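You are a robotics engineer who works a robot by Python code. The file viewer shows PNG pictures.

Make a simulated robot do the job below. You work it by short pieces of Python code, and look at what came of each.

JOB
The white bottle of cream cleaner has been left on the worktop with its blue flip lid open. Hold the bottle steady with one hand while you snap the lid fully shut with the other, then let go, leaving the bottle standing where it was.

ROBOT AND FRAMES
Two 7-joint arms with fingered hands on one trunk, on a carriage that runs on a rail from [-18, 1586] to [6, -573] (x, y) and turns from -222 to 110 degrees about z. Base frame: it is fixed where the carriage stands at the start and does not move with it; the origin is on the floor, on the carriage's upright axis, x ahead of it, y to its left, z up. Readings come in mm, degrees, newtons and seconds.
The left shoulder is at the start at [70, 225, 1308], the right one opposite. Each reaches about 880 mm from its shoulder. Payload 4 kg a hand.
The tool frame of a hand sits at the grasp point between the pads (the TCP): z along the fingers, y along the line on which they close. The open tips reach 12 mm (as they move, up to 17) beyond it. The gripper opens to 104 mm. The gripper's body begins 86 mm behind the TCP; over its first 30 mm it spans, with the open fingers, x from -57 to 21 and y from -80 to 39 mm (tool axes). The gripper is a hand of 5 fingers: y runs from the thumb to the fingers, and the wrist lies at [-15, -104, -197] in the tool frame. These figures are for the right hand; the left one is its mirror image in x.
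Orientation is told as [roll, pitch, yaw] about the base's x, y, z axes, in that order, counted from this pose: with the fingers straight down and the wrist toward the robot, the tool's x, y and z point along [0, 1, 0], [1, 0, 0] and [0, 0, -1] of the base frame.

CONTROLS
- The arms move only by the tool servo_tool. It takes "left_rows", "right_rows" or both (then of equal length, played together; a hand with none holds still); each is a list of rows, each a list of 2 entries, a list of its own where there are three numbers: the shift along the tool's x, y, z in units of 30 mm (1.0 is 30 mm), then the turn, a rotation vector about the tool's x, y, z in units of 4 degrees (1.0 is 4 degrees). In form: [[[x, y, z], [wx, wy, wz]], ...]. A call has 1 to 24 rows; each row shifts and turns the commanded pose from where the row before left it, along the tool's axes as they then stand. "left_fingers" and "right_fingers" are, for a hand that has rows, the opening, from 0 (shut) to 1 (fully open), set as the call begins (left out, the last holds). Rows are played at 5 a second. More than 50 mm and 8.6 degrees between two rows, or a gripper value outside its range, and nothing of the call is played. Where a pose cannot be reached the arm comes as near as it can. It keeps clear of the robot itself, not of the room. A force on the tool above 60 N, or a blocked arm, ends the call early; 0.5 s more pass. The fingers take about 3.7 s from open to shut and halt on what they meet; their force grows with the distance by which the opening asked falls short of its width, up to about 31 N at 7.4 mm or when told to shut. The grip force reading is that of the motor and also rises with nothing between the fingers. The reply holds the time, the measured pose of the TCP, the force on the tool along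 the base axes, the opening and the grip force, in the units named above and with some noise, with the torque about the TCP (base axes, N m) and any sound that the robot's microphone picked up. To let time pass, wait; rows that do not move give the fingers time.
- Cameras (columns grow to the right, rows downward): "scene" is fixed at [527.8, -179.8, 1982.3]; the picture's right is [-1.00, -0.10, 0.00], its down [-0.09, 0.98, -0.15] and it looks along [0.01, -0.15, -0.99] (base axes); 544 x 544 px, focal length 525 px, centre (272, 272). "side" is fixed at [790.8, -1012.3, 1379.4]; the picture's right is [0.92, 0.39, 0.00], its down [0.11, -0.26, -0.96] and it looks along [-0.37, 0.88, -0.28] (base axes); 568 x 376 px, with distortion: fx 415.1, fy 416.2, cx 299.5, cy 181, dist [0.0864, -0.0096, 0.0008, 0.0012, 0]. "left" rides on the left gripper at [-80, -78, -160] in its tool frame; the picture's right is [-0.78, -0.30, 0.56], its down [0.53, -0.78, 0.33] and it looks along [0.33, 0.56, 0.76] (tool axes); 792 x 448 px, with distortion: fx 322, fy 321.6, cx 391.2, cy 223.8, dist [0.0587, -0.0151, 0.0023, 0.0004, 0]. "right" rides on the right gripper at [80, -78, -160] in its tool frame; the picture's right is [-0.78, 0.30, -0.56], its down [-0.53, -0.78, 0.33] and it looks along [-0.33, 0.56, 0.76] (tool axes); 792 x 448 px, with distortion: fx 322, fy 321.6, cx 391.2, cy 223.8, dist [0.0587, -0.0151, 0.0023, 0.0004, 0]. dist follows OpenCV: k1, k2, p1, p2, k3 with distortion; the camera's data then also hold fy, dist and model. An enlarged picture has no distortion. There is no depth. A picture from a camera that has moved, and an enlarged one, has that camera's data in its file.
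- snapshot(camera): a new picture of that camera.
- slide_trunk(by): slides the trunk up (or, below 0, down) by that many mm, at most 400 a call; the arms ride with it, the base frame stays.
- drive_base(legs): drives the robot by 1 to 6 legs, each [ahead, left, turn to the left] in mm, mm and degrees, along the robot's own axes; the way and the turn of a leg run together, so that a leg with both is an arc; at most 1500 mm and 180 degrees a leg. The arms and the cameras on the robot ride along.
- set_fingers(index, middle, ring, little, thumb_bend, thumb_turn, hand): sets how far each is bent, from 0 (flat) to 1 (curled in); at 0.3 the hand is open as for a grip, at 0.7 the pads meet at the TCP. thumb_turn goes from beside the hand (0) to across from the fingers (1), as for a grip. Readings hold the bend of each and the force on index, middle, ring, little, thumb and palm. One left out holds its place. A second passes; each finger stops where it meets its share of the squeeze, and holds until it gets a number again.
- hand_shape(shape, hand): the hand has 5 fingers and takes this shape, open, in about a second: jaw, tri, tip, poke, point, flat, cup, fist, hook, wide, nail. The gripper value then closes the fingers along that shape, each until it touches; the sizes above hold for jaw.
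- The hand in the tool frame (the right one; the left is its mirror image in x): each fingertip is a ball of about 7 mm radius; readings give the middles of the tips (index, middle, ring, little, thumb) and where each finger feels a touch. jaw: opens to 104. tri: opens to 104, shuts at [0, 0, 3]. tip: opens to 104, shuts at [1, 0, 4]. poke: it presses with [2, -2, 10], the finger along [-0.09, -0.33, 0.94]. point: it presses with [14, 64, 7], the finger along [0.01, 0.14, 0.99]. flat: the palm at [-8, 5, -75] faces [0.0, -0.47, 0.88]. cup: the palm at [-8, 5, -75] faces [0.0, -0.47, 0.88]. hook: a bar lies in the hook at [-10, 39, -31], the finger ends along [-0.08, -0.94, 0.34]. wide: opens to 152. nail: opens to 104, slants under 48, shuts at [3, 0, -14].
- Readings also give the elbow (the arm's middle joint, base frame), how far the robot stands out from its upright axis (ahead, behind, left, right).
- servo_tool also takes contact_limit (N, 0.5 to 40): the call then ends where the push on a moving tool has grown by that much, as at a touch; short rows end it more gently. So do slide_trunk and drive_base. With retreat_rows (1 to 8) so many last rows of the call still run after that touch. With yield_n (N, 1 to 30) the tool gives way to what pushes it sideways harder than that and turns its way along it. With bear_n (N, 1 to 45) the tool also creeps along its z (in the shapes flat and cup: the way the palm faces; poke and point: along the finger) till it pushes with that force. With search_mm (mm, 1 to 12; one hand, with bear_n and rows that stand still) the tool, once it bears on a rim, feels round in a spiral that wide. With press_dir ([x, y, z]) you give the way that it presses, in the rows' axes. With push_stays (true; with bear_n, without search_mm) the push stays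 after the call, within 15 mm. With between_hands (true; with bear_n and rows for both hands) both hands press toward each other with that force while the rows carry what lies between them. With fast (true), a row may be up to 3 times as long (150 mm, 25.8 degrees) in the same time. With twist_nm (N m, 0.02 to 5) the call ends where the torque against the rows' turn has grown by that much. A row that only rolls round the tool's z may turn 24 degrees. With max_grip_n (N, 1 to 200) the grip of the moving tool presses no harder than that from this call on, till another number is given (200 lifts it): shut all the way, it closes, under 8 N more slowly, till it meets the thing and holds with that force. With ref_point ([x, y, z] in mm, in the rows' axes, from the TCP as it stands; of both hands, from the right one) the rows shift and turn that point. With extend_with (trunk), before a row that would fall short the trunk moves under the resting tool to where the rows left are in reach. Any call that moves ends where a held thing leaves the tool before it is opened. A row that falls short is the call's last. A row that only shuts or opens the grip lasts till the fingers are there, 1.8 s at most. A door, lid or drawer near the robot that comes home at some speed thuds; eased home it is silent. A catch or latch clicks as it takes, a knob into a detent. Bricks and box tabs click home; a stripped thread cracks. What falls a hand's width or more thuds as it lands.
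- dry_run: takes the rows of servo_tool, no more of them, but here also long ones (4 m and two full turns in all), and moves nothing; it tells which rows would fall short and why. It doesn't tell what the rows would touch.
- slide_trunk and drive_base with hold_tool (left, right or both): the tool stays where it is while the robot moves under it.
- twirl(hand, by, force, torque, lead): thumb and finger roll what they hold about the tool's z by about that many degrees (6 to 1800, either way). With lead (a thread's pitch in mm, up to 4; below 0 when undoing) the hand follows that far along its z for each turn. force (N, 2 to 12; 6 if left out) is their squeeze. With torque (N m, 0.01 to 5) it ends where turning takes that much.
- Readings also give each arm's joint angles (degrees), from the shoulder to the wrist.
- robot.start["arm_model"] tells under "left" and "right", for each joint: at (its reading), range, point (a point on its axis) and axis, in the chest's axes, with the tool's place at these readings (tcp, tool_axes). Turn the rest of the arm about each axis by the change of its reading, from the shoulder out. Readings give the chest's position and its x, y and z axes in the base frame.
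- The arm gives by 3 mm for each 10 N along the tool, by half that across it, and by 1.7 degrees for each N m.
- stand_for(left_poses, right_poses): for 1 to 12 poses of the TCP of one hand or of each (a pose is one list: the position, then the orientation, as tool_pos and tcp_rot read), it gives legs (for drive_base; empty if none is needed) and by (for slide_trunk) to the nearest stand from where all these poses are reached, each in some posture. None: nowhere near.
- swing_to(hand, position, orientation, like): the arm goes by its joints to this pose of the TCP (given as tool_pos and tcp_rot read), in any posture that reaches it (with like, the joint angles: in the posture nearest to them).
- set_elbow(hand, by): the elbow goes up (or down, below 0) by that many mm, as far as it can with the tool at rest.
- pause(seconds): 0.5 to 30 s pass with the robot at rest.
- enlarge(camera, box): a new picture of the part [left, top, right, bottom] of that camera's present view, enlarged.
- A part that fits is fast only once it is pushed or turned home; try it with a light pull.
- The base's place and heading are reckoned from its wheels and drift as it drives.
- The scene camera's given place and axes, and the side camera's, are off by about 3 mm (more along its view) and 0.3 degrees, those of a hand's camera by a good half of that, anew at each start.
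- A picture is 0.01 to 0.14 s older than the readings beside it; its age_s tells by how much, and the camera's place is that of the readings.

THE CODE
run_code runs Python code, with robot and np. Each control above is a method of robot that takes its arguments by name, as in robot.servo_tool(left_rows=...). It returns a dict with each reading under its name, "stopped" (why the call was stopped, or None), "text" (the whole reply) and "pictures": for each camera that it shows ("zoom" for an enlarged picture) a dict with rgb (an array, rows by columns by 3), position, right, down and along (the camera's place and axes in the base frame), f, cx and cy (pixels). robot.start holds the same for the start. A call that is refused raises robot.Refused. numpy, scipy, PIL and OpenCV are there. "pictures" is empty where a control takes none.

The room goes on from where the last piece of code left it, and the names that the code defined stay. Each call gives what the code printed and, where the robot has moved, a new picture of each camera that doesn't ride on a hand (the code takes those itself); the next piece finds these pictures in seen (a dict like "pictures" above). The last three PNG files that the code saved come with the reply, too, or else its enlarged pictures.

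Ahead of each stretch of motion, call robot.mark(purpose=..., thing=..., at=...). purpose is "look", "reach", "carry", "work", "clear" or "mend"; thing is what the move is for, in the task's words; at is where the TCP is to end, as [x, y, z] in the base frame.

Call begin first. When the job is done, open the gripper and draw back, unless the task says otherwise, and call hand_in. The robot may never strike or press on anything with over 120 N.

Request:
begin()

```text
The code runs in /workdir/runs/start0.
t: 0.0
left_tool_pos: [639.9, -16.1, 1309.5]
left_tcp_rot: [0.0, 0.0, -0.1]
left_contact_force: [-0.7, -0.5, -0.1]
left_wrist_torque: [0.01, 0.02, 0.0]
left_gripper_width: 103.5
left_gripper_force: 0.1
left_shape: jaw
left_bend: [0.3, 0.3, 0.3, 0.3, 0.3, 0.97]
left_finger forces: [0.0, 0.1, 0.0, 0.0, 0.0, 0.0]
left_fingertips: [[-5.7, 58.5, 2.9], [10.8, 58.6, 3.6], [28.0, 59.4, -0.1], [42.9, 56.6, -18.2], [0.3, -59.4, 1.9]]
left_joint angles: [96.1, 7.2, -62.6, 73.2, 53.6, -100.1, 55.1]
left_elbow: [406.1, 246.3, 1351.9]
right_tool_pos: [400.4, -500.2, 1302.4]
right_tcp_rot: [0.0, -0.1, 0.0]
right_contact_force: [0.9, 0.4, -0.2]
right_wrist_torque: [0.01, -0.02, -0.01]
right_gripper_width: 103.7
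right_gripper_force: 0.0
right_shape: jaw
right_bend: [0.3, 0.3, 0.3, 0.3, 0.3, 0.97]
right_finger forces: [0.0, 0.1, 0.0, 0.0, 0.0, 0.0]
right_fingertips: [[5.7, 58.3, 2.8], [-10.3, 59.4, 4.1], [-28.1, 58.9, 0.0], [-42.1, 56.5, -19.0], [-0.1, -58.8, 1.7]]
right_joint angles: [19.3, 75.0, 32.9, 109.4, 80.8, -108.2, 11.4]
right_elbow: [110.4, -557.4, 1238.6]
trunk travel left (down, up): [-803.0, 137.0]
robot x, y, heading: [-2.1, 0.5, 0.1]
stands out: [716.0, 228.0, 1808.0, 795.0]
chest position: [-1.5, -0.1, 1307.6]
chest axes: [[1.0, 0.0, 0.0], [0.0, 1.0, 0.0], [0.0, 0.0, 1.0]]
at 0 s; pictures: scene, side
```

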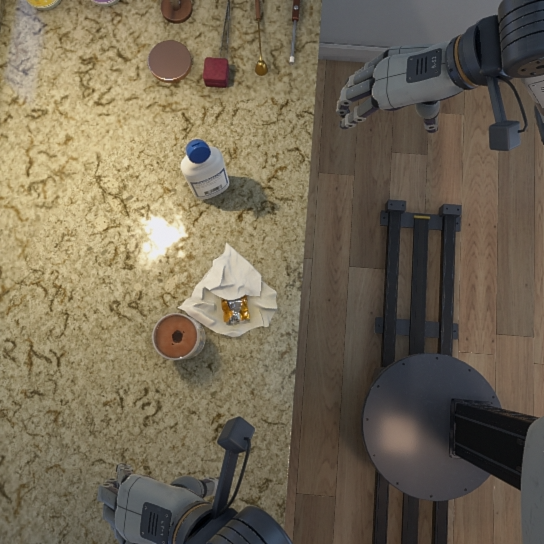

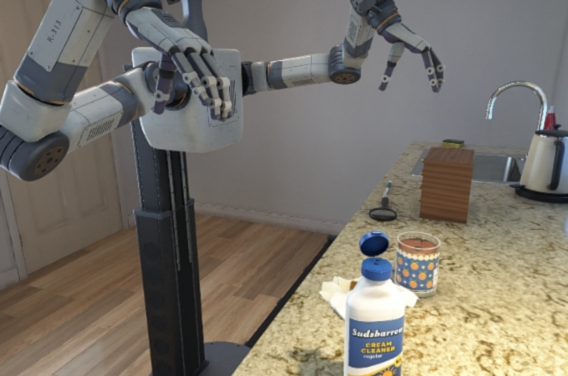

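```python
from PIL import Image
import json
def save(p,name): Image.fromarray(np.asarray(p['rgb']).astype(np.uint8)).save(name)
def cam(p): return {k:(np.round(v,4).tolist() if not isinstance(v,str) else v) for k,v in p.items() if k!='rgb'}
print(robot.start.keys())
for k,p in robot.start['pictures'].items(): print(k,cam(p))
z1=robot.enlarge(camera='scene',box=[160,125,250,215])['pictures']['zoom']; save(z1,'z1.png'); print(cam(z1),z1['rgb'].shape)
z2=robot.enlarge(camera='side',box=[335,220,425,310])['pictures']['zoom']; save(z2,'z2.png'); print(cam(z2),z2['rgb'].shape)
z3=robot.enlarge(camera='side',box=[290,216,450,376])['pictures']['zoom']; save(z3,'z3.png'); print(cam(z3),z3['rgb'].shape)
print(robot.start['arm_model'])
```

```text
dict_keys(['stopped', 'text', 't', 'left_tool_pos', 'left_tcp_rot', 'left_contact_force', 'left_wrist_torque', 'left_gripper_width', 'left_gripper_force', 'left_shape', 'left_bend', 'left_finger forces', 'left_fingertips', 'left_joint angles', 'left_elbow', 'right_tool_pos', 'right_tcp_rot', 'right_contact_force', 'right_wrist_torque', 'right_gripper_width', 'right_gripper_force', 'right_shape', 'right_bend', 'right_finger forces', 'right_fingertips', 'right_joint angles', 'right_elbow', 'trunk travel left (down, up)', 'robot x, y, heading', 'stands out', 'chest position', 'chest axes', 'pictures', 'arm_model'])
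scene {'position': [527.8, -179.8, 1982.3], 'right': [-0.9954, -0.0959, 0.0], 'down': [-0.0947, 0.9837, -0.1529], 'along': [0.0147, -0.1522, -0.9882], 'f': 525.2, 'cx': 272.0, 'cy': 272.0, 'age_s': 0.065}
right {'position': [322.5, -421.0, 1464.0], 'right': [0.2953, -0.7769, 0.5561], 'down': [-0.7776, -0.5336, -0.3326], 'along': [0.5551, -0.3341, -0.7617], 'f': 322.0, 'cx': 391.2, 'cy': 223.8, 'fy': 321.6, 'dist': [0.0587, -0.0151, 0.0023, 0.0004, 0.0], 'model': 'radial', 'age_s': 0.031}
left {'position': [564.1, -95.6, 1470.9], 'right': [-0.2961, -0.7758, -0.5573], 'down': [-0.7764, 0.5353, -0.3326], 'along': [0.5563, 0.3342, -0.7608], 'f': 322.0, 'cx': 391.2, 'cy': 223.8, 'fy': 321.6, 'dist': [0.0587, -0.0151, 0.0023, 0.0004, 0.0], 'model': 'radial', 'age_s': 0.027}
side {'position': [790.8, -1012.3, 1379.4], 'right': [0.9209, 0.3898, 0.0], 'down': [0.1106, -0.2613, -0.9589], 'along': [-0.3737, 0.8831, -0.2838], 'f': 415.1, 'cx': 299.5, 'cy': 181.0, 'fy': 416.2, 'dist': [0.0864, -0.0096, 0.0008, 0.0012, 0.0], 'model': 'radial', 'age_s': 0.079}
{'position': [527.8, -179.8, 1982.3], 'right': [-0.9954, -0.0959, 0.0], 'down': [-0.0947, 0.9837, -0.1529], 'along': [0.0147, -0.1522, -0.9882], 'f': 3174.4, 'cx': 677.0, 'cy': 888.5, 'age_s': 0.065} (544, 544, 3)
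{'position': [790.8, -1012.3, 1379.4], 'right': [0.9209, 0.3898, 0.0], 'down': [0.1106, -0.2613, -0.9589], 'along': [-0.3737, 0.8831, -0.2838], 'f': 1756.0, 'cx': -53.3, 'cy': -162.8, 'age_s': 0.079} (377, 568, 3)
{'position': [790.8, -1012.3, 1379.4], 'right': [0.9209, 0.3898, 0.0], 'down': [0.1106, -0.2613, -0.9589], 'along': [-0.3737, 0.8831, -0.2838], 'f': 998.7, 'cx': 116.6, 'cy': -82.8, 'age_s': 0.079} (377, 568, 3)
{'left': {'at': [96.15, 7.22, -62.62, 73.21, 53.57, -100.15, 55.09], 'range': [[-66.0, 170.0], [-23.0, 147.0], [-147.0, 147.0], [2.0, 144.0], [-164.0, 164.0], [-115.0, 115.0], [-172.0, 172.0]], 'point': [[70.0, 155.0, 0.0], [70.0, 225.0, 0.0], [170.6, 237.8, 10.8], [406.6, 250.1, 45.5], [460.3, 175.0, 94.0], [535.2, -0.7, 198.4], [568.3, -0.7, 154.5]], 'axis': [[0.0, -1.0, 0.0], [-0.1071, 0.0, 0.9942], [-0.9864, -0.1257, -0.1063], [0.1526, -0.4562, -0.8767], [-0.344, 0.8071, -0.4799], [-0.6548, -0.5725, -0.4934], [-0.6018, 0.0, 0.7986]], 'slides': [False, False, False, False, False, False, False], 'tcp': [639.6, -15.7, 1.1], 'tool_axes': [[-0.0001, 1.0, -0.0001], [1.0, 0.0001, 0.0], [0.0, -0.0001, -1.0]]}, 'right': {'at': [19.26, 74.97, 32.94, 109.39, 80.79, -108.23, 11.39], 'range': [[-66.0, 170.0], [-23.0, 147.0], [-147.0, 147.0], [2.0, 144.0], [-164.0, 164.0], [-115.0, 115.0], [-172.0, 172.0]], 'point': [[70.0, -155.0, 0.0], [70.0, -225.0, 0.0], [78.7, -323.5, -25.0], [111.4, -556.2, -67.8], [174.0, -556.1, 15.7], [294.9, -515.3, 191.9], [328.0, -515.3, 148.0]], 'axis': [[0.0, -1.0, 0.0], [-0.944, 0.0, -0.3299], [0.0856, -0.9658, -0.2449], [-0.7807, -0.2177, 0.5858], [0.5555, 0.1876, 0.8101], [0.1576, -0.9803, 0.1189], [0.6017, -0.0001, -0.7987]], 'slides': [False, False, False, False, False, False, False], 'tcp': [399.4, -500.3, -5.3], 'tool_axes':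 [[0.0002, 1.0, 0.0], [1.0, -0.0002, -0.0001], [-0.0001, 0.0, -1.0]]}}
at 0 s; pictures: z1.png, z2.png, z3.png
```

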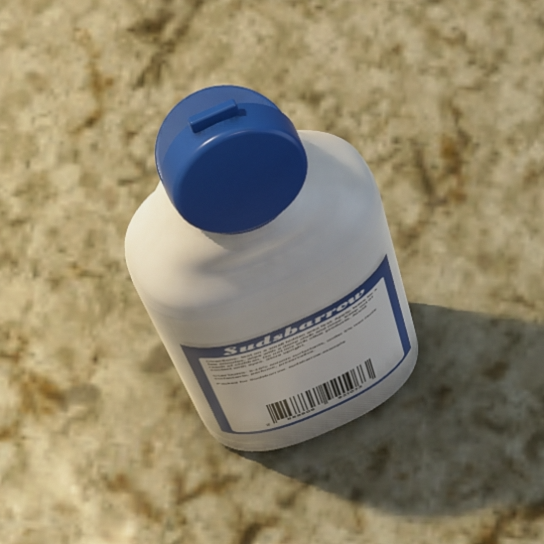

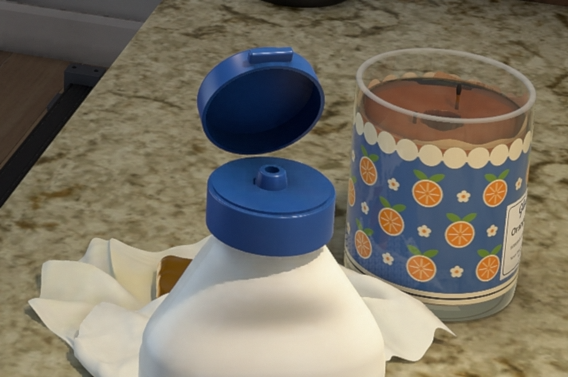

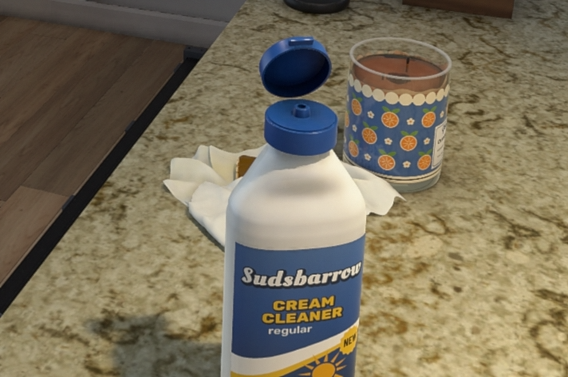

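```python
pr=robot.snapshot(camera='right')['pictures']['right']; save(pr,'r.png')
pl=robot.snapshot(camera='left')['pictures']['left']; save(pl,'l.png')
z4=robot.enlarge(camera='side',box=[345,224,410,286])['pictures']['zoom']; print(cam(z4),z4['rgb'].shape)
Image.fromarray(z4['rgb']).resize((1136,754),Image.LANCZOS).save('z4.png')
```

```text
{'position': [790.8, -1012.3, 1379.4], 'right': [0.9209, 0.3898, 0.0], 'down': [0.1106, -0.2613, -0.9589], 'along': [-0.3737, 0.8831, -0.2838], 'f': 2543.2, 'cx': -190.3, 'cy': -260.8, 'age_s': 0.079} (377, 568, 3)
at 0 s; pictures: r.png, l.png, z4.png
```

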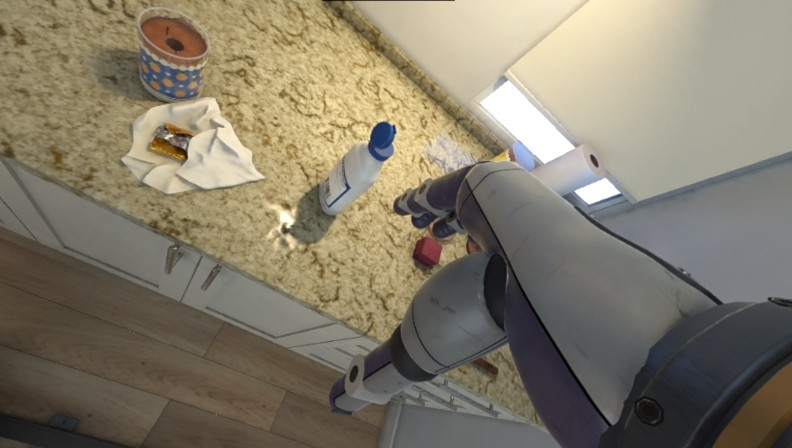

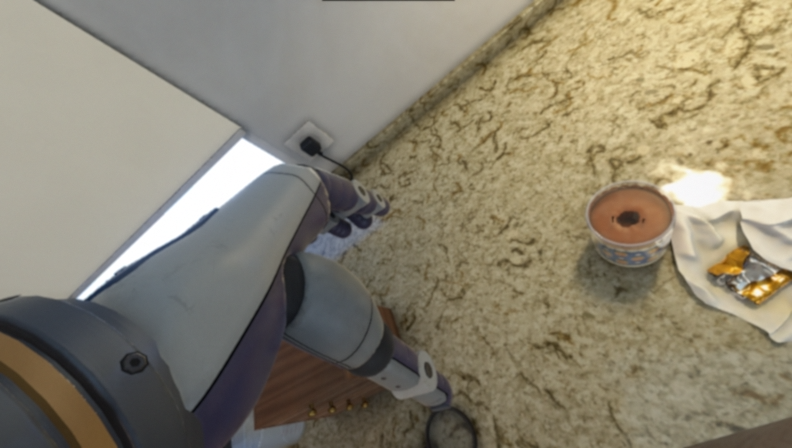

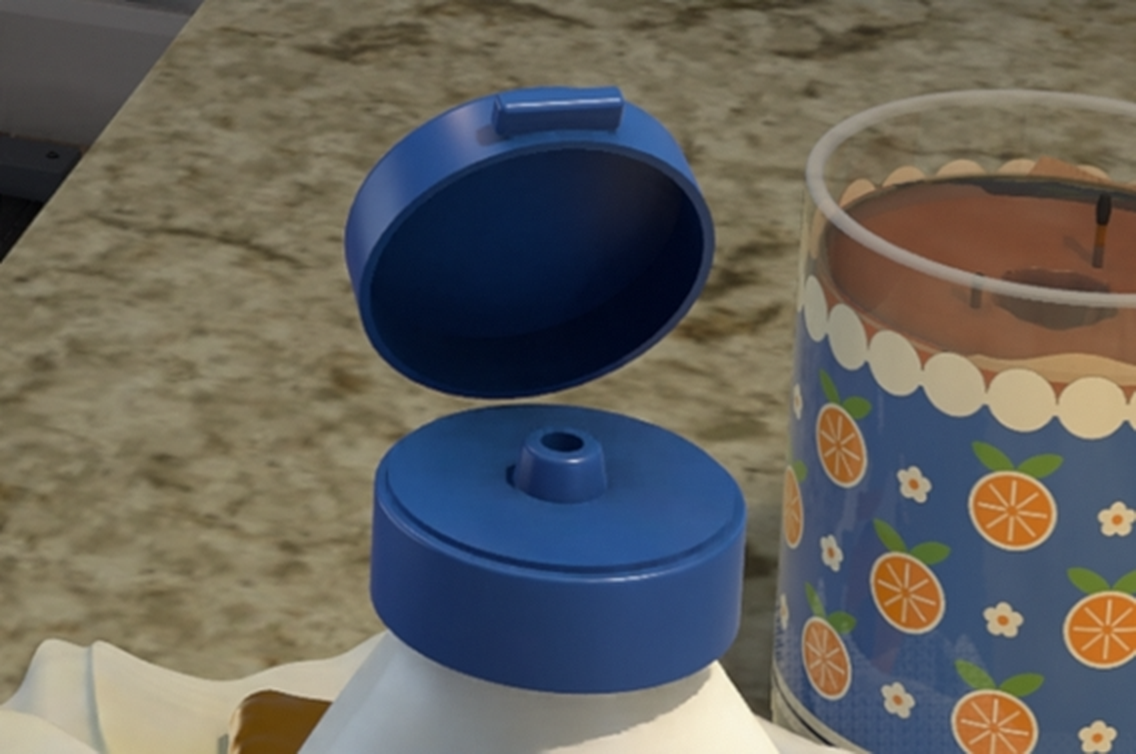

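```python
z5=robot.enlarge(camera='right',box=[300,110,420,225])['pictures']['zoom']; print(cam(z5),z5['rgb'].shape); save(z5,'z5.png')
z6=robot.enlarge(camera='right',box=[350,110,415,175])['pictures']['zoom']; print(cam(z6),z6['rgb'].shape); save(z6,'z6.png')
sc=robot.snapshot(camera='scene')['pictures']['scene']; Image.fromarray(sc['rgb']).resize((1088,1088),Image.LANCZOS).save('sc.png')
sd=robot.snapshot(camera='side')['pictures']['side']
```

```text
{'position': [322.5, -421.0, 1464.0], 'right': [0.2953, -0.7769, 0.5561], 'down': [-0.7776, -0.5336, -0.3326], 'along': [0.5551, -0.3341, -0.7617], 'f': 1257.1, 'cx': 517.1, 'cy': 442.4, 'age_s': 0.031} (447, 792, 3)
{'position': [322.5, -421.0, 1464.0], 'right': [0.2953, -0.7769, 0.5561], 'down': [-0.7776, -0.5336, -0.3326], 'along': [0.5551, -0.3341, -0.7617], 'f': 2229.0, 'cx': 456.1, 'cy': 785.0, 'age_s': 0.031} (447, 792, 3)
at 0 s; pictures: z5.png, z6.png, sc.png
```

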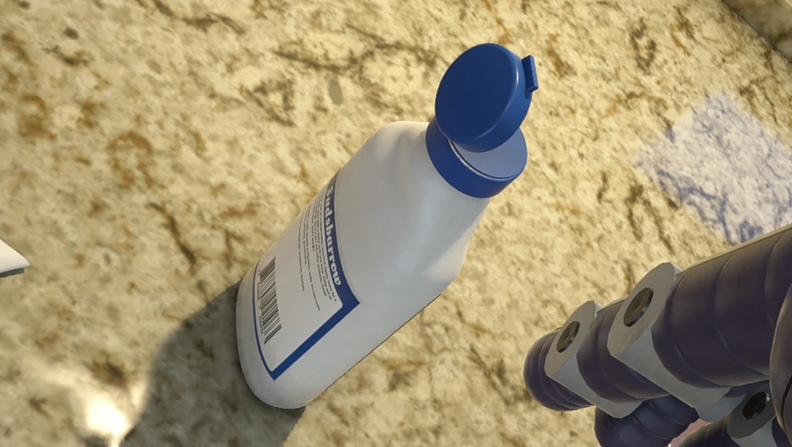

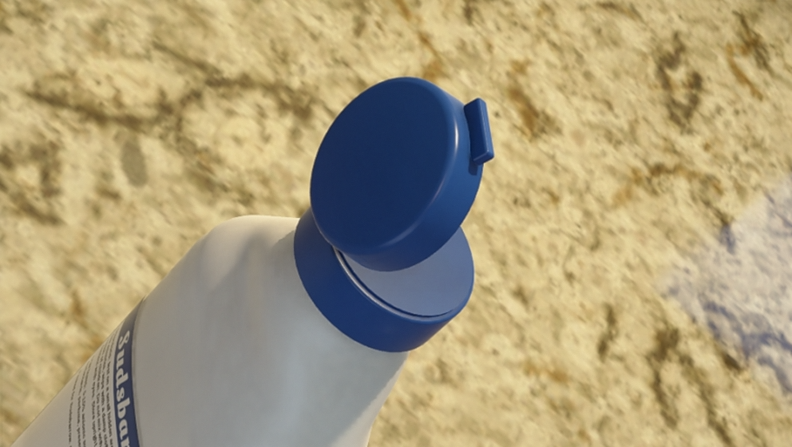

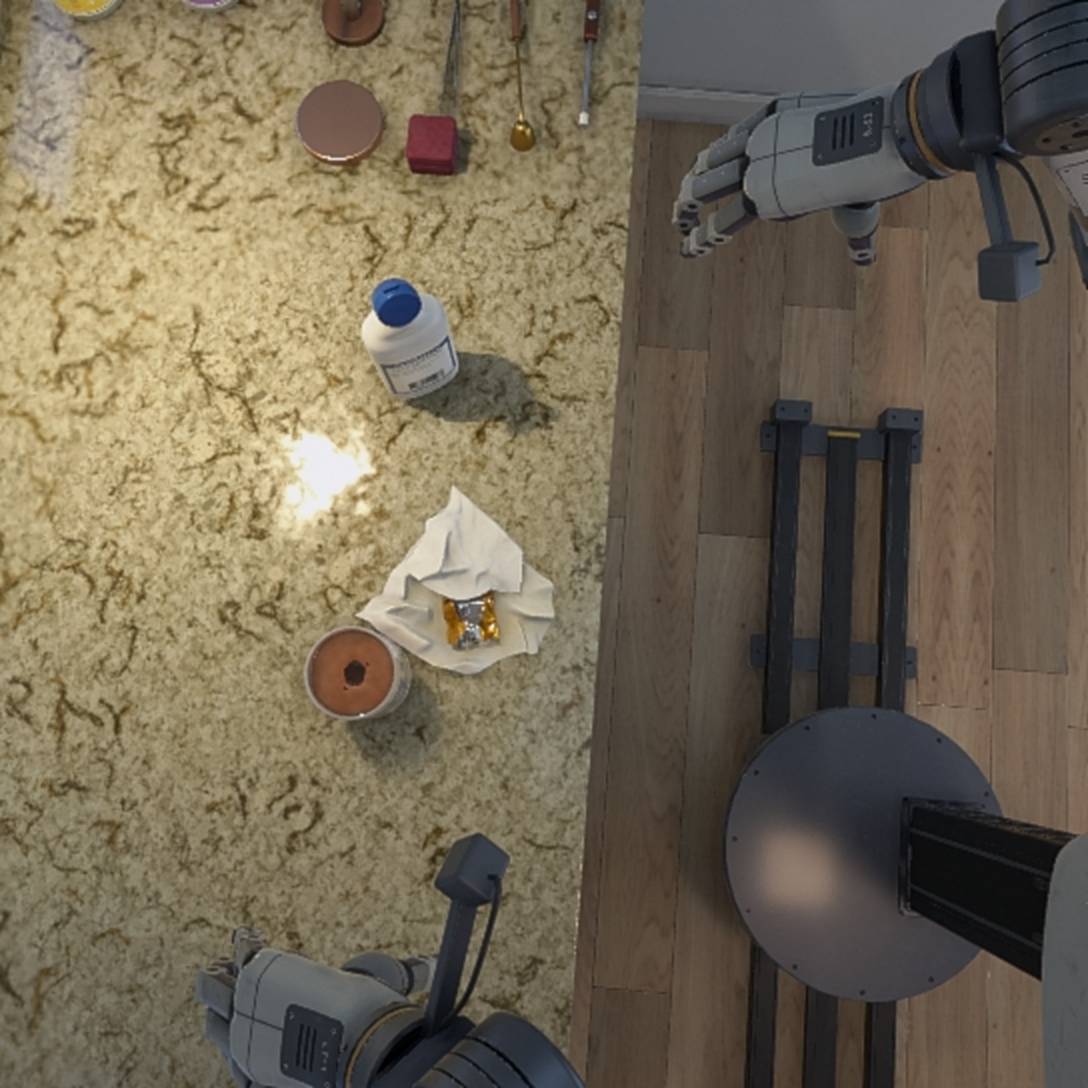

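```python
import cv2
from scipy.optimize import least_squares
from scipy.spatial.transform import Rotation as Rot
def ray(p,u,v):
    f=p['f']; fy=p.get('fy',f)
    if 'dist' in p and p['dist'] is not None:
        K=np.array([[f,0,p['cx']],[0,fy,p['cy']],[0,0,1.]])
        x,y=cv2.undistortPoints(np.array([[[u,v]]],float),K,np.array(p['dist'],float))[0,0]
    else: x=(u-p['cx'])/f; y=(v-p['cy'])/fy
    d=np.array(p['right'])*x+np.array(p['down'])*y+np.array(p['along'])
    return np.array(p['position'],float),d/np.linalg.norm(d)
def proj(p,P):
    P=np.atleast_2d(P)-np.array(p['position'])
    z=P@np.array(p['along']); x=P@np.array(p['right'])/z; y=P@np.array(p['down'])/z
    if 'dist' in p and p['dist'] is not None:
        k1,k2,p1,p2,k3=p['dist']; r=x*x+y*y; s=1+k1*r+k2*r*r+k3*r**3
        x,y=x*s+2*p1*x*y+p2*(r+2*x*x), y*s+p1*(r+2*y*y)+2*p2*x*y
    return np.c_[x*p['f']+p['cx'],y*p.get('fy',p['f'])+p['cy']]
def tri(obs):
    A=np.zeros((3,3));b=np.zeros(3);rs=[ray(*o) for o in obs]
    for o,d in rs:
        M=np.eye(3)-np.outer(d,d);A+=M;b+=M@o
    P=np.linalg.solve(A,b)
    return P.round(1),[round(float(np.linalg.norm(np.cross(P-o,d))),1) for o,d in rs]
def onz(p,u,v,z):
    o,d=ray(p,u,v); return o+d*(z-o[2])/d[2]
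print('tab+',tri([(z1,189,122),(z4,310,46),(z6,483,99)]))
print('tab-',tri([(z1,235,101),(z4,250,50),(z6,493,155)]))
print('label corner low -x',tri([(z1,411,348),(z5,274,380)]))
print('label corner up -x',tri([(z1,386,255),(z5,360,302)]))
print('napkin tip',tri([(sc,227,243),(pr,264,178)]))
print('candle wick',tri([(sc,177,336),(pr,175,45),(pl,629,218)]))
print('red box',tri([(sc,216,70),(pr,430,250)]))
print('cap top',tri([(z4,280,246),(z6,402,255)]))
```

```text
tab+ (array([ 692.6, -504. , 1160.8]), [0.4, 0.2, 0.4])
tab- (array([ 681.1, -511.1, 1160.8]), [0.5, 0.2, 0.4])
label corner low -x (array([ 651.5, -517.3,  941. ]), [0.2, 0.2])
label corner up -x (array([ 651.8, -517.3, 1031.7]), [0.3, 0.3])
napkin tip (array([ 641.7, -394.4,  922.4]), [0.1, 0.1])
candle wick (array([ 709.2, -193.1,  997.2]), [2.5, 0.6, 2.4])
red box (array([ 703.8, -761.8,  942.2]), [0.3, 0.3])
cap top (array([ 689.9, -514.6, 1116.6]), [1.3, 1.3])
at 0 s; pictures: none, as the robot has not moved
```

```python
from scipy.spatial import ConvexHull
th=np.linspace(0,2*np.pi,181)
def model(q):
    cx,cy,zt,R,Hc,yaw,ang,Hl,hb,hz=q[:10]
    y=np.radians(yaw);a=np.radians(ang)
    f=np.array([np.cos(y),np.sin(y),0]); s=np.array([-np.sin(y),np.cos(y),0]); up=np.array([0,0,1.])
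    C=np.array([cx,cy,zt])
    circ=lambda c,u,v,r:c+r*(np.outer(np.cos(th),u)+np.outer(np.sin(th),v))
    H=C-f*hb+up*hz
    f2=f*np.cos(a)+up*np.sin(a); n2=-f*np.sin(a)+up*np.cos(a)
    L=H+f2*hb-n2*hz
    return dict(top=circ(C,f,s,R),bot=circ(C-up*Hc,f,s,R),lr=circ(L,f2,s,R),lt=circ(L+n2*Hl,f2,s,R-0.5))
def dcurve(P,pt):
    a=P[:-1];b=P[1:];d=b-a;t=np.clip(((pt-a)*d).sum(1)/((d*d).sum(1)+1e-9),0,1)
    return np.linalg.norm(a+d*t[:,None]-pt,axis=1).min()
obs=[(0,'top',[(600,579),(450,548),(700,560),(376,485),(745,510)]),(0,'bot',[(600,692),(450,667),(700,671),(385,627)]),
(0,'lr',[(478,398),(714,238),(570,140),(360,305),(620,366),(690,305),(400,372),(440,180)]),(0,'lt',[(347,235),(400,145),(470,103)]),
(1,'lt',[(311,185),(340,112),(400,78),(330,238),(370,250),(430,205),(456,135)]),(1,'lr',[(390,270),(450,238),(478,190)]),(1,'top',[(473,270),(440,318),(380,304),(338,260)]),(1,'bot',[(295,250),(330,320),(390,351)]),
(2,'lt',[(230,233),(290,205),(307,165),(185,218),(238,133),(190,160)]),(2,'top',[(156,150),(175,105),(225,86),(270,100)])]
cams=[z4,z6,z1]
def res(q):
    m=model(q);r=[]
    for ci,k,pts in obs:
        P=proj(cams[ci],m[k])+q[10+2*ci:12+2*ci]
        for pt in pts:
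            pt=np.array(pt,float)/(2 if ci==0 else 1)
            r.append(dcurve(P,pt))
    return np.r_[r,q[10:]*0.2,q[9]*0.2]
q0=np.r_[690,-514,1117,19,14,-59,55,11,21,0,np.zeros(6)]
s=least_squares(res,q0,loss='soft_l1');q=s.x;print(q.round(1),np.abs(s.fun).mean())
def overlay(p,curves,off=(0,0),sc_=1):
    im=np.ascontiguousarray(p['rgb']).copy()
    if sc_!=1: im=cv2.resize(im,None,fx=sc_,fy=sc_,interpolation=cv2.INTER_CUBIC)
    for c in curves:
        P=(proj(p,c)+off)*sc_
        cv2.polylines(im,[np.round(P*16).astype(np.int32)],False,(255,0,0),1,cv2.LINE_AA,4)
    return im
def body(z,a=38,b=25,n=4,c=None,yaw=None):
    y=np.radians(q[5] if yaw is None else yaw);f=np.array([np.cos(y),np.sin(y),0]); s=np.array([-np.sin(y),np.cos(y),0])
    cc=q[:2] if c is None else c
    sp=lambda x:np.sign(x)*np.abs(x)**(2/n)
    return np.r_[cc,z]+np.outer(a*sp(np.cos(th)),s)+np.outer(b*sp(np.sin(th)),f)
cur=list(model(q).values())+[body(z) for z in (922,1000,1062)]
Image.fromarray(overlay(z1,cur,q[14:16])).save('o1.png')
Image.fromarray(overlay(z5,cur,q[12:14]*z5['f']/z6['f'])).save('o2.png')
Image.fromarray(overlay(z3,cur,q[10:12]*z3['f']/z4['f'],2)).save('o3.png')
```

```text
[ 6.9040e+02 -5.1320e+02  1.1175e+03  1.9700e+01  1.3600e+01 -5.9800e+01
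  7.0100e+01  9.2000e+00  2.0300e+01  2.0000e+00  2.0000e-01  1.4000e+00
  5.0000e-01  2.0000e-01  2.1000e+00  1.0000e+00] 0.6408593118320824
at 0 s; pictures: o1.png, o2.png, o3.png
```

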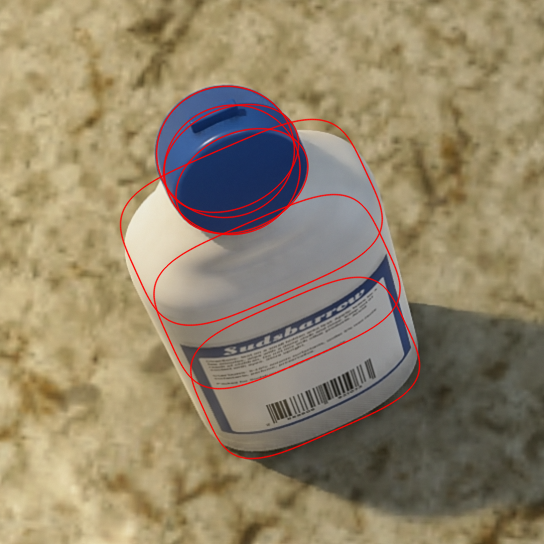

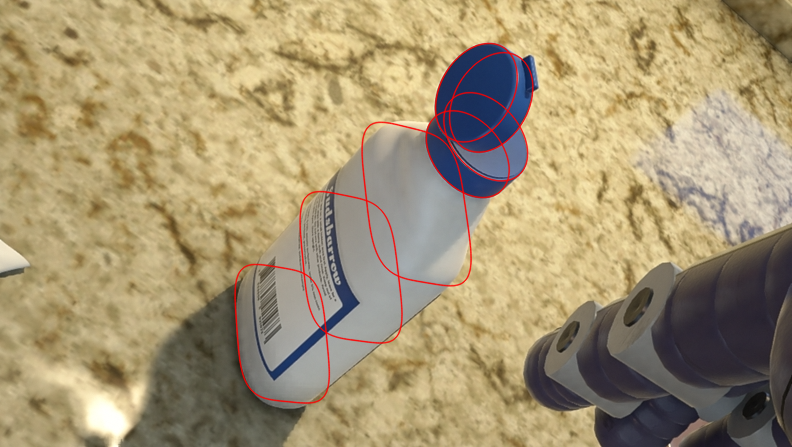

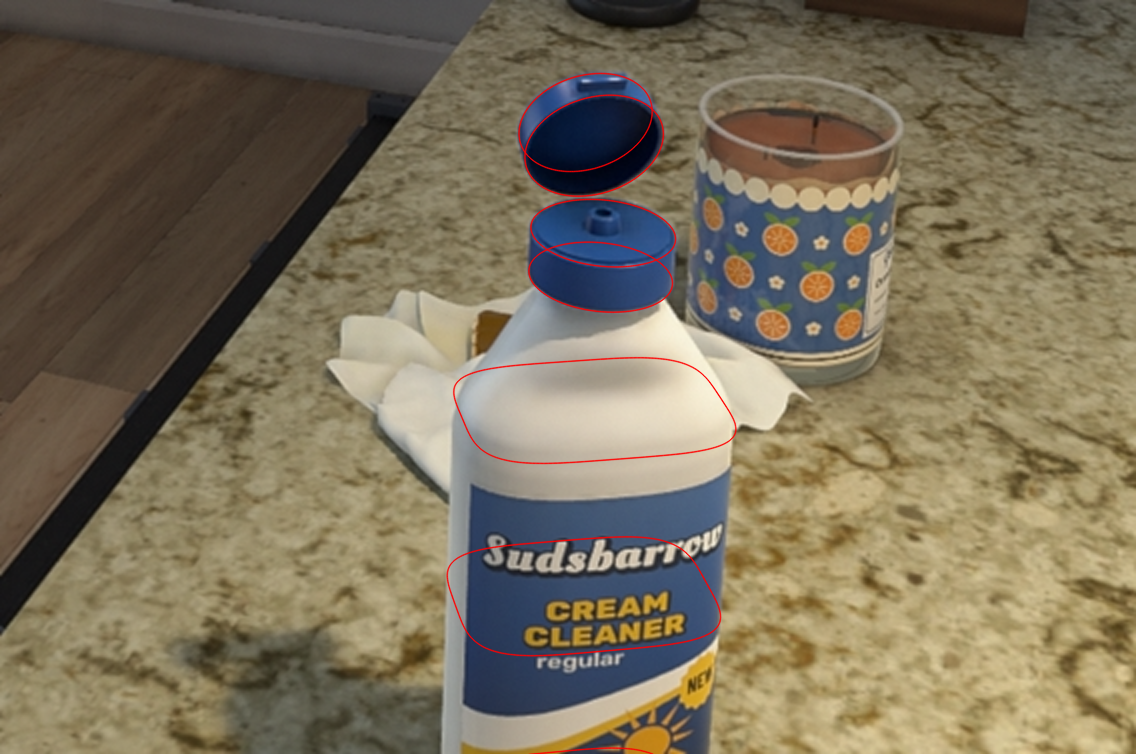

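```python
np.set_printoptions(suppress=True,precision=2,linewidth=160)
R0=np.array([[0,1,0],[1,0,0],[0,0,-1.]]).T
def Rof(rpy): return Rot.from_euler('xyz',rpy,degrees=True).as_matrix()@R0
def rpy(R): return Rot.from_matrix(R@R0.T).as_euler('xyz',degrees=True)
C=np.array([q[0],q[1],q[2]]); yw=np.radians(q[5]); F=np.array([np.cos(yw),np.sin(yw),0]); S=np.array([-np.sin(yw),np.cos(yw),0]); UP=np.array([0,0,1.])
RR=np.c_[UP,F,S]; print(np.linalg.det(RR),rpy(RR))
PG=np.r_[C[:2],1020]
fd=np.array([0.09,-0.33,0.94]);fd/=np.linalg.norm(fd)
def RLof(yaw):
    R=Rof([0,0,yaw]); v=R@fd; ax=np.cross(v,-UP); a=np.arcsin(np.linalg.norm(ax))
    return Rot.from_rotvec(ax/np.linalg.norm(ax)*a).as_matrix()@R
print('edge',onz(sc,305,272,920),onz(sc,320,30,920),'wall',onz(sc,350,62,0))
for yaw in (-60,-45,-30):
    RL=RLof(yaw)
    r=robot.stand_for(left_poses=[[*map(float,C+UP*20),*map(float,rpy(RL))],[*map(float,C-F*60+UP*50),*map(float,rpy(RL))]],right_poses=[[*map(float,PG),*map(float,rpy(RR))],[*map(float,PG-S*100),*map(float,rpy(RR))]])
    print(yaw,rpy(RL),r['text'])
AM=robot.start['arm_model']
def fk(h,j,chest):
    m=AM[h];R=np.eye(3);t=np.zeros(3);pts=[]
    for a0,a,p,ax in zip(m['at'],j,m['point'],m['axis']):
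        p=np.array(p);pts.append(R@p+t+chest)
        Ri=Rot.from_rotvec(np.array(ax)*np.radians(a-a0)).as_matrix()
        t=R@(p-Ri@p)+t;R=R@Ri
    return R@np.array(m['tcp'])+t+chest,R@np.array(m['tool_axes']).T,np.array(pts)
def ik(h,P,R,chest,j0):
    rg=np.array(AM[h]['range'])
    def f(j):
        p,r,_=fk(h,j,chest);return np.r_[p-P,Rot.from_matrix(r@R.T).as_rotvec()*300,(j-j0)*0.02]
    s=least_squares(f,np.clip(j0,rg[:,0]+1,rg[:,1]-1),bounds=(rg[:,0],rg[:,1]));return s.x,np.linalg.norm(s.fun[:6]),fk(h,s.x,chest)[2][3]
for by in (-250,-320,-400,-480):
    ch=np.array([2,by,1307.6])
    print(by)
    for P in (PG-S*100,PG): print(' R',*ik('right',P,RR,ch,np.array(AM['right']['at'])))
    for yaw in (-60,-45,-30): print(' L',yaw,*ik('left',C+UP*20,RLof(yaw),ch,np.array(AM['left']['at'])))
```

```text
0.9999999999999999 [ 90.     0.   -59.78]
edge [ 476.37 -349.89  920.  ] [ 490.02 -890.78  920.  ] wall [  324.1  -1376.74     0.  ]
-60 [ -5.47 -19.26 -59.07] legs: [[4.2, -370.7, 0.0], [0.0, 0.0, -15.0]]
by: -100.0
-45 [ -5.47 -19.26 -44.07] legs: [[4.1, -364.0, 0.0], [0.0, 0.0, -15.0]]
by: -100.0
-30 [ -5.47 -19.26 -29.07] legs: [[3.5, -312.6, 0.0], [0.0, 0.0, -15.0]]
by: -100.0
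-250
 R [  6.95 -18.71  36.61 102.78  60.05 -32.62  12.6 ] 0.013610197129122833 [ 127.33 -377.26  986.06]
 R [ 17.52 -19.87  32.6   88.69  56.38 -23.42   8.44] 0.01456200190781539 [ 185.39 -369.57 1004.23]
 L -60 [ 78.87 -22.06 -47.77  24.01  72.23 -47.4  -29.19] 0.06988863052571852 [ 378.32 -166.43 1261.03]
 L -45 [ 77.77 -15.78 -65.14  41.46  57.1  -42.45  10.59] 0.023067264377512164 [ 388.72 -134.93 1247.55]
 L -30 [ 79.76 -16.12 -73.6   46.62  39.9  -47.16  42.25] 0.01226626749884333 [ 389.19 -137.82 1256.02]
-320
 R [  1.66 -23.    26.1  105.09  55.39 -23.55  14.32] 0.017889450008602623 [  99.09 -420.27  991.83]
 R [ 13.51 -23.    22.51  89.14  50.53 -13.91  13.68] 0.024532173035315085 [ 163.74 -419.22 1004.67]
 L -60 [ 72.62  -7.46 -51.67  46.9   71.28 -52.31 -20.52] 0.023682474251685626 [ 395.49 -154.71 1219.33]
 L -45 [ 74.78  -2.66 -65.29  58.5   56.84 -46.3   13.66] 0.012941946996329426 [ 401.1  -128.97 1226.72]
 L -30 [ 76.95  -3.03 -72.15  63.65  39.25 -51.45  43.08] 0.006532629860632618 [ 403.16 -131.97 1237.11]
-400
 R [ -3.94 -23.    10.56 104.56  35.22 -10.09  33.32] 0.059325604009446975 [  69.98 -495.55  992.57]
 R [ 10.37 -23.     8.46  86.5  -28.62  -3.81  94.55] 0.4226056307946748 [ 147.98 -494.88 1002.15]
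 L -60 [ 68.68   4.   -49.52  59.74  73.25 -56.89 -20.42] 0.0169849004790254 [ 393.66 -166.47 1195.98]
 L -45 [ 71.66   9.26 -62.44  70.49  59.63 -49.18  11.1 ] 0.01098603289883846 [ 396.14 -137.81 1209.89]
 L -30 [ 74.19   9.5  -69.46  76.37  41.51 -53.3   40.28] 0.0060144157315162655 [ 399.53 -137.36 1222.13]
-480
 R [ -5.75 -23.    -2.78 100.71 -67.6   -7.29 134.1 ] 0.31661797093909605 [  60.54 -571.28  994.56]
 R [ 20.31   2.23 -36.84  80.32 -70.34 -42.99 172.  ] 0.09562669435876463 [ 205.09 -706.26  994.09]
 L -60 [ 65.21  13.   -44.7   66.86  76.43 -61.68 -24.12] 0.01514031847537389 [ 381.58 -192.25 1180.23]
 L -45 [ 68.12  19.26 -57.48  77.81  64.44 -51.69   4.87] 0.011559220114529542 [ 379.01 -158.77 1195.88]
 L -30 [ 71.54  20.79 -66.08  84.67  46.14 -53.09  34.94] 0.007016603527473815 [ 382.24 -151.45 1212.58]
at 0 s; pictures: scene, side
```

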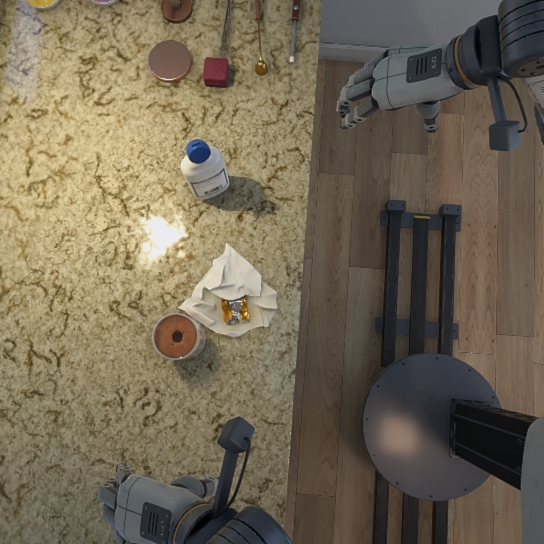

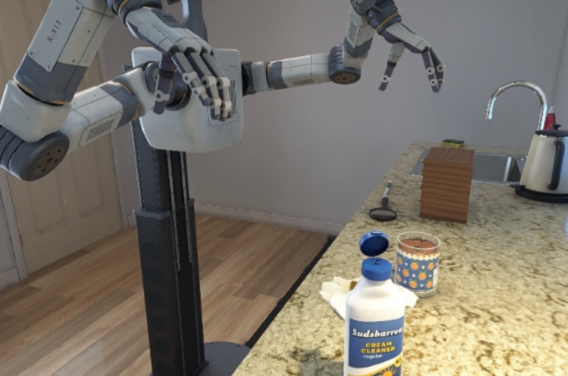

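```python
from scipy.spatial.transform import Slerp
def rows_from(poses):
    out=[]
    for (p0,r0),(p1,r1) in zip(poses[:-1],poses[1:]):
        out.append([(r0.T@(p1-p0)/30).tolist(),(np.degrees(Rot.from_matrix(r0.T@r1).as_rotvec())/4).tolist()])
    return out
def bez(P,t):
    P=[np.array(p,float) for p in P]
    while len(P)>1: P=[a*(1-t)+b*t for a,b in zip(P[:-1],P[1:])]
    return P[0]
def path(ctrl,Ra,Rb,n,rend=1.0,ease=0.6):
    sl=Slerp([0,1],Rot.from_matrix([Ra,Rb]))
    tt=np.linspace(0,1,200);pts=np.array([bez(ctrl,t) for t in tt]);L=np.r_[0,np.cumsum(np.linalg.norm(np.diff(pts,axis=0),axis=1))]
    out=[]
    for i in range(n+1):
        u=i/n;u=(1-ease)*u+ease*(3*u*u-2*u**3)
        t=np.interp(u*L[-1],L,tt)
        out.append((bez(ctrl,t),sl(min(1,u/rend)).as_matrix()))
    return out
def pose(r,h): return np.array(r[h+'_tool_pos'],float),Rof(r[h+'_tcp_rot'])
def RRp(p): return Rot.from_rotvec(-F*np.radians(p)).as_matrix()@RR
print(RRp(20))
pR,rR=pose(robot.start,'right');pL,rL=pose(robot.start,'left')
for by,turn,dz in ((-340,0,0),(-340,0,-100),(-364,-15,-100)):
  T=Rot.from_euler('z',turn,degrees=True).as_matrix();o=np.array([4,by,dz])
  loc=lambda P:T.T@(P-o)
  for pit in (0,20):
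    Rg=RRp(pit)
    ps=path([pR,loc(PG-S*200+UP*70),loc(PG-Rg[:,2]*90)],rR,T.T@Rg,19)+[(loc(PG-Rg[:,2]*d),T.T@Rg) for d in (60,30,0)]
    print(by,turn,dz,pit,robot.dry_run(right_rows=rows_from(ps))['text'])
    j=np.array(AM['right']['at'])
    for i,(p,r) in enumerate(ps):
        j,e,el=ik('right',p,r,np.array([-1.5,0,1307.6]),j)
        if i in (10,19,22): print('    ',j,round(e,1),el)
  ps=path([pL,loc(C-F*50+UP*35)],rL,T.T@RLof(-45),12)+[(loc(C+UP*20),T.T@RLof(-45))]
  print('  L',robot.dry_run(left_rows=rows_from(ps))['text'])
```

```text
[[ 0.3   0.5   0.81]
 [ 0.17 -0.86  0.47]
 [ 0.94  0.   -0.34]]
-340 0 0 0 every row is in reach
right fingertips at the last pose, as now bent (base frame): [[717.0, -222.0, 1026.0], [718.0, -223.0, 1009.0], [715.0, -225.0, 992.0], [697.0, -233.0, 977.0], [657.0, -122.0, 1020.0]]
     [  2.31  22.02  30.89 133.01  45.85 -77.13  41.86] 0.0 [  98.17 -362.01  997.2 ]
     [ -1.52 -15.83  14.25 103.95  37.74 -13.33  37.91] 0.0 [  79.13 -136.99  978.74]
     [ 11.29 -20.    14.96  88.9   32.95  -8.44  35.26] 0.0 [ 150.3  -113.58  996.31]
-340 0 0 20 every row is in reach
right fingertips at the last pose, as now bent (base frame): [[718.0, -221.0, 1025.0], [714.0, -224.0, 1008.0], [706.0, -229.0, 994.0], [685.0, -239.0, 986.0], [657.0, -121.0, 1019.0]]
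     [  5.81  34.53  23.29 134.24  41.52 -85.29  52.59] 0.0 [ 114.61 -424.28 1035.27]
     [  3.39 -10.35   6.57 115.64  -7.63 -43.31  73.58] 0.0 [ 108.12 -166.18  974.47]
     [ 13.09 -15.9    7.24  97.25 -16.48 -33.79  76.18] 0.0 [ 162.04 -134.28  992.92]
  L every row is in reach
left fingertips at the last pose, as now bent (base frame): [[722.0, -216.0, 1154.0], [735.0, -205.0, 1152.0], [747.0, -192.0, 1155.0], [753.0, -174.0, 1170.0], [647.0, -135.0, 1116.0]]
-340 0 -100 0 every row is in reach
right fingertips at the last pose, as now bent (base frame): [[717.0, -222.0, 1125.0], [718.0, -223.0, 1108.0], [715.0, -225.0, 1091.0], [697.0, -233.0, 1077.0], [657.0, -122.0, 1120.0]]
     [  9.83  33.18  27.69 134.46  48.57 -82.67  54.26] 0.0 [ 133.6  -418.89 1035.26]
     [  3.07 -16.75  12.09 117.63   9.75 -28.96  64.36] 0.0 [ 105.5  -131.04  982.32]
     [ 15.14 -22.8   13.07 102.18   1.84 -23.35  63.25] 0.0 [ 169.61  -97.44 1008.42]
-340 0 -100 20 every row is in reach
right fingertips at the last pose, as now bent (base frame): [[719.0, -221.0, 1124.0], [715.0, -224.0, 1108.0], [707.0, -229.0, 1093.0], [686.0, -239.0, 1086.0], [657.0, -121.0, 1119.0]]
     [ 15.54  46.66  18.61 133.89  48.44 -89.61  63.68] 0.0 [ 147.99 -476.68 1092.33]
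     [ 13.8    9.33  -6.36 124.4   -9.82 -65.73  95.42] 0.0 [ 167.9  -277.98  986.17]
     [ 20.97   3.28 -10.7  106.97 -17.6  -56.78  99.16] 0.0 [ 208.4  -240.78  997.47]
  L every row is in reach
left fingertips at the last pose, as now bent (base frame): [[722.0, -216.0, 1254.0], [735.0, -205.0, 1252.0], [747.0, -192.0, 1255.0], [753.0, -174.0, 1270.0], [647.0, -134.0, 1216.0]]
-364 -15 -100 0 every row is in reach
right fingertips at the last pose, as now bent (base frame): [[744.0, -5.0, 1126.0], [745.0, -5.0, 1109.0], [742.0, -8.0, 1092.0], [727.0, -20.0, 1077.0], [660.0, 76.0, 1120.0]]
     [ 19.72  41.04   5.99 134.87  47.17 -79.81  69.29] 0.0 [ 173.27 -449.82 1074.19]
     [  7.65 -13.55 -11.53 105.92 -11.99 -25.75  89.18] 0.0 [ 131.79 -141.47  983.53]
     [ 18.31 -23.    -8.53  87.55 -23.19 -19.18  93.18] 0.0 [ 185.23  -89.44 1017.77]
-364 -15 -100 20 every row is in reach
right fingertips at the last pose, as now bent (base frame): [[745.0, -4.0, 1124.0], [742.0, -8.0, 1108.0], [735.0, -15.0, 1093.0], [718.0, -30.0, 1086.0], [660.0, 76.0, 1119.0]]
     [ 32.65  50.51  -6.71 133.47  49.12 -87.67  75.89] 0.0 [ 202.83 -485.91 1134.72]
     [ 28.36   9.02 -33.   111.79 -13.1  -65.48 110.39] 0.0 [ 243.58 -267.57 1018.57]
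     [ 34.15   0.37 -35.82  92.09 -19.75 -56.27 115.26] 0.0 [ 272.85 -215.52 1035.28]
  L every row is in reach
left fingertips at the last pose, as now bent (base frame): [[747.0, 2.0, 1254.0], [757.0, 15.0, 1252.0], [765.0, 31.0, 1255.0], [766.0, 49.0, 1270.0], [653.0, 61.0, 1216.0]]
at 0 s; pictures: scene, side
```

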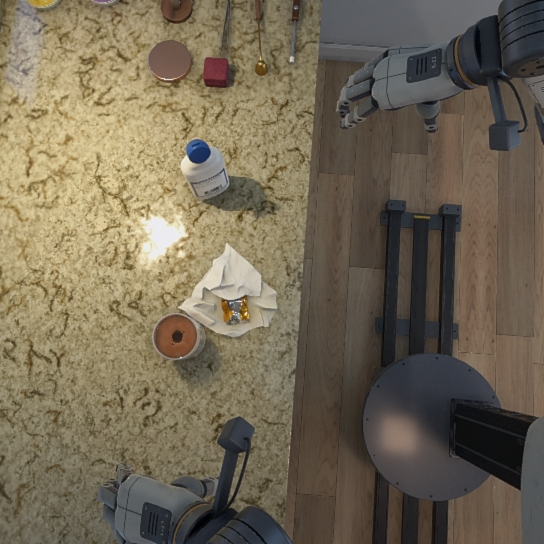

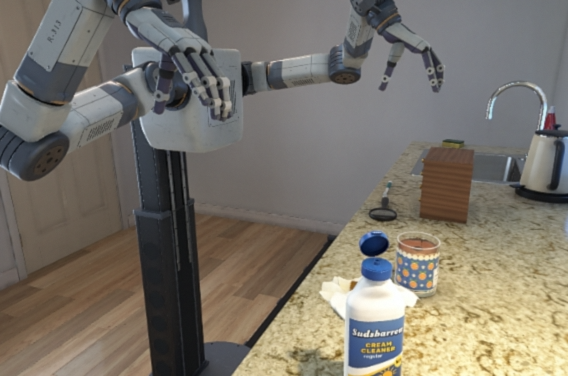

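```python
robot.mark(purpose='reach',thing='bottle of cream cleaner',at=[float(v) for v in PG])
r=robot.drive_base(legs=[[3.9,-350,0]]);print(r['text'])
pR,rR=pose(r,'right');pL,rL=pose(r,'left')
Rg=RRp(18)
psR=path([pR,PG-S*200+UP*65,PG-Rg[:,2]*90],rR,Rg,20,rend=0.95)
rowsR=rows_from(psR)
print(max(np.linalg.norm(a)*30 for a,b in rowsR),max(np.linalg.norm(b)*4 for a,b in rowsR))
print(robot.dry_run(right_rows=rowsR)['text'])
for p,R in psR[::2]: print(p,p+R@[-58,74,11],p+R@[0,-68,11],p+R@[-15,-104,-197])
```

```text
t: 2.8
left_tool_pos: [643.3, -366.0, 1309.9]
left_tcp_rot: [-0.1, 0.0, -0.2]
left_contact_force: [0.9, 0.1, -0.4]
left_wrist_torque: [0.04, -0.05, 0.03]
left_gripper_width: 103.5
left_gripper_force: 0.0
left_shape: jaw
left_bend: [0.3, 0.3, 0.3, 0.3, 0.3, 0.97]
left_finger forces: [0.1, 0.0, 0.1, 0.1, 0.0, 0.0]
left_fingertips: [[-5.7, 58.5, 2.9], [10.8, 58.6, 3.6], [28.0, 59.4, -0.1], [42.9, 56.6, -18.2], [0.3, -59.4, 1.9]]
left_joint angles: [96.1, 7.2, -62.6, 73.2, 53.6, -100.1, 55.1]
left_elbow: [409.4, -98.8, 1351.7]
right_tool_pos: [401.6, -851.4, 1302.5]
right_tcp_rot: [0.0, -0.1, -0.1]
right_contact_force: [0.0, -0.3, 1.1]
right_wrist_torque: [-0.02, -0.01, 0.02]
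right_gripper_width: 103.7
right_gripper_force: 0.0
right_shape: jaw
right_bend: [0.3, 0.3, 0.3, 0.3, 0.3, 0.97]
right_finger forces: [0.0, 0.0, 0.1, 0.0, 0.0, 0.1]
right_fingertips: [[5.7, 58.3, 2.8], [-10.3, 59.4, 4.1], [-28.1, 58.9, 0.0], [-42.1, 56.5, -19.0], [-0.1, -58.8, 1.7]]
right_joint angles: [19.3, 75.0, 32.9, 109.4, 80.8, -108.2, 11.4]
right_elbow: [115.6, -900.3, 1240.6]
trunk travel left (down, up): [-803.0, 137.0]
robot x, y, heading: [3.3, -348.9, -0.2]
stands out: [716.0, 228.0, 2155.0, 622.0]
chest position: [3.9, -348.1, 1307.9]
chest axes: [[1.0, -0.0033, 0.0], [0.0033, 1.0, 0.001], [0.0, -0.001, 1.0]]
29.204870070096398 6.199983085708355
every row is in reach
right fingertips at the last pose, as now bent (base frame): [[650.0, -602.0, 1052.0], [647.0, -605.0, 1036.0], [639.0, -610.0, 1021.0], [618.0, -619.0, 1012.0], [589.0, -502.0, 1047.0]]
[ 401.6 -851.4 1302.5] [ 475.52 -909.53 1291.63] [ 333.62 -851.28 1291.38] [ 297.23 -866.22 1499.32]
[ 410.36 -833.66 1286.28] [ 481.53 -894.9  1274.19] [ 342.99 -829.08 1272.68] [ 297.43 -855.83 1477.61]
[ 423.94 -806.99 1261.99] [ 490.78 -872.44 1247.47] [ 358.11 -795.48 1245.3 ] [ 297.88 -838.6  1443.53]
[ 441.69 -773.71 1231.85] [ 502.89 -843.52 1213.37] [ 378.8  -753.37 1212.46] [ 299.13 -814.09 1398.87]
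[ 463.   -736.18 1198.14] [ 517.75 -809.56 1174.08] [ 404.7  -705.94 1177.37] [ 302.3  -782.08 1346.19]
[ 487.29 -696.79 1163.19] [ 535.42 -772.18 1132.2 ] [ 435.1  -656.65 1142.94] [ 308.82 -743.17 1289.06]
[ 513.92 -657.96 1129.32] [ 555.95 -733.47 1090.68] [ 468.84 -608.97 1111.64] [ 319.97 -699.3  1231.91]
[ 542.05 -622.17 1098.9 ] [ 579.05 -696.04 1052.68] [ 504.31 -566.15 1085.4 ] [ 336.24 -653.88 1179.43]
[ 570.39 -591.92 1074.18] [ 603.7  -662.99 1021.26] [ 539.38 -531.01 1065.66] [ 356.74 -611.53 1135.96]
[ 596.57 -569.5  1057.  ] [ 627.53 -637.48  998.84] [ 570.96 -505.67 1053.2 ] [ 378.59 -577.27 1104.68]
[ 616.41 -556.26 1047.81] [ 647.21 -623.96  989.25] [ 591.23 -492.24 1044.41] [ 398.16 -563.02 1094.42]
at 3 s; pictures: scene, side
```

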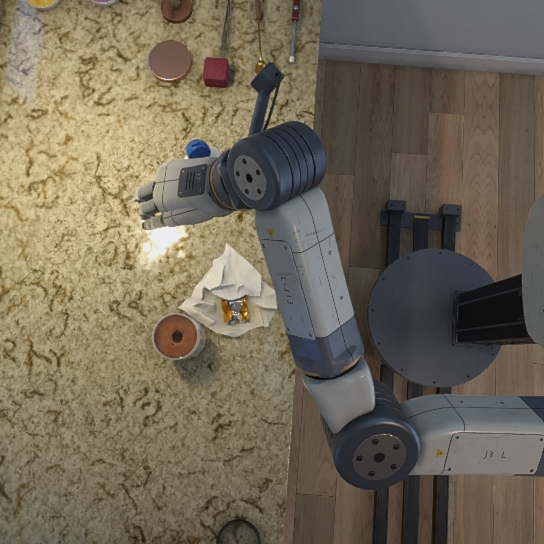

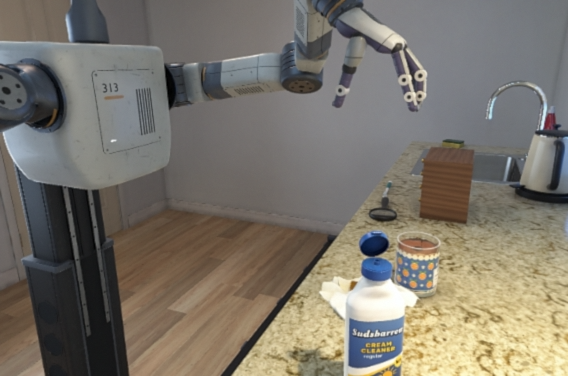

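```python
def zoom_at(camn,P,half):
    p=robot.snapshot(camera=camn)['pictures'][camn];u,v=proj(p,P)[0];H,W=p['rgb'].shape[:2]
    box=[int(max(0,u-half)),int(max(0,v-half)),int(min(W,u+half)),int(min(H,v+half))]
    return p,robot.enlarge(camera=camn,box=box)['pictures']['zoom']
def brief(r,h):
    print('t',r['t'],'stopped',r['stopped'])
    for k in ('tool_pos','tcp_rot','contact_force','wrist_torque','gripper_width','gripper_force','finger forces','bend','fingertips','joint angles','elbow'): print(' ',h,k,r.get(h+'_'+k))
robot.mark(purpose='reach',thing='bottle of cream cleaner',at=[float(v) for v in PG])
r=robot.servo_tool(right_rows=rowsR,right_fingers=1.0);brief(r,'right');print(r['chest position'],r['left_tool_pos'])
cur=list(model(q).values())+[body(z,37,24,3.3) for z in (920,1020,1058)]
pl2,zl2=zoom_at('left',C+UP*10,45)
pr2,zr2=zoom_at('right',C+UP*10,75)
Image.fromarray(overlay(zl2,cur)).save('a.png');Image.fromarray(overlay(pr2,cur,sc_=2)).save('b.png');Image.fromarray(overlay(zr2,cur)).save('c.png')
```

```text
t 7.1 stopped None
  right tool_pos [617.7, -553.6, 1047.4]
  right tcp_rot [71.9, 0.1, -60.0]
  right contact_force [0.3, 0.2, 0.1]
  right wrist_torque [0.02, 0.02, -0.02]
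  right gripper_width 103.8
  right gripper_force 0.1
  right finger forces [0.0, 0.0, 0.0, 0.0, 0.0, 0.1]
  right bend [0.3, 0.3, 0.3, 0.3, 0.3, 0.97]
  right fingertips [[5.7, 58.3, 2.8], [-10.3, 59.4, 4.1], [-28.1, 58.9, 0.0], [-42.1, 56.5, -19.0], [-0.1, -58.8, 1.7]]
  right joint angles [2.3, 6.9, -7.3, 115.0, -18.4, -44.5, 103.1]
  right elbow [108.8, -613.3, 971.0]
[4.1, -347.2, 1308.1] [643.8, -364.6, 1310.1]
at 7 s; pictures: scene, side, a.png, b.png, c.png
```

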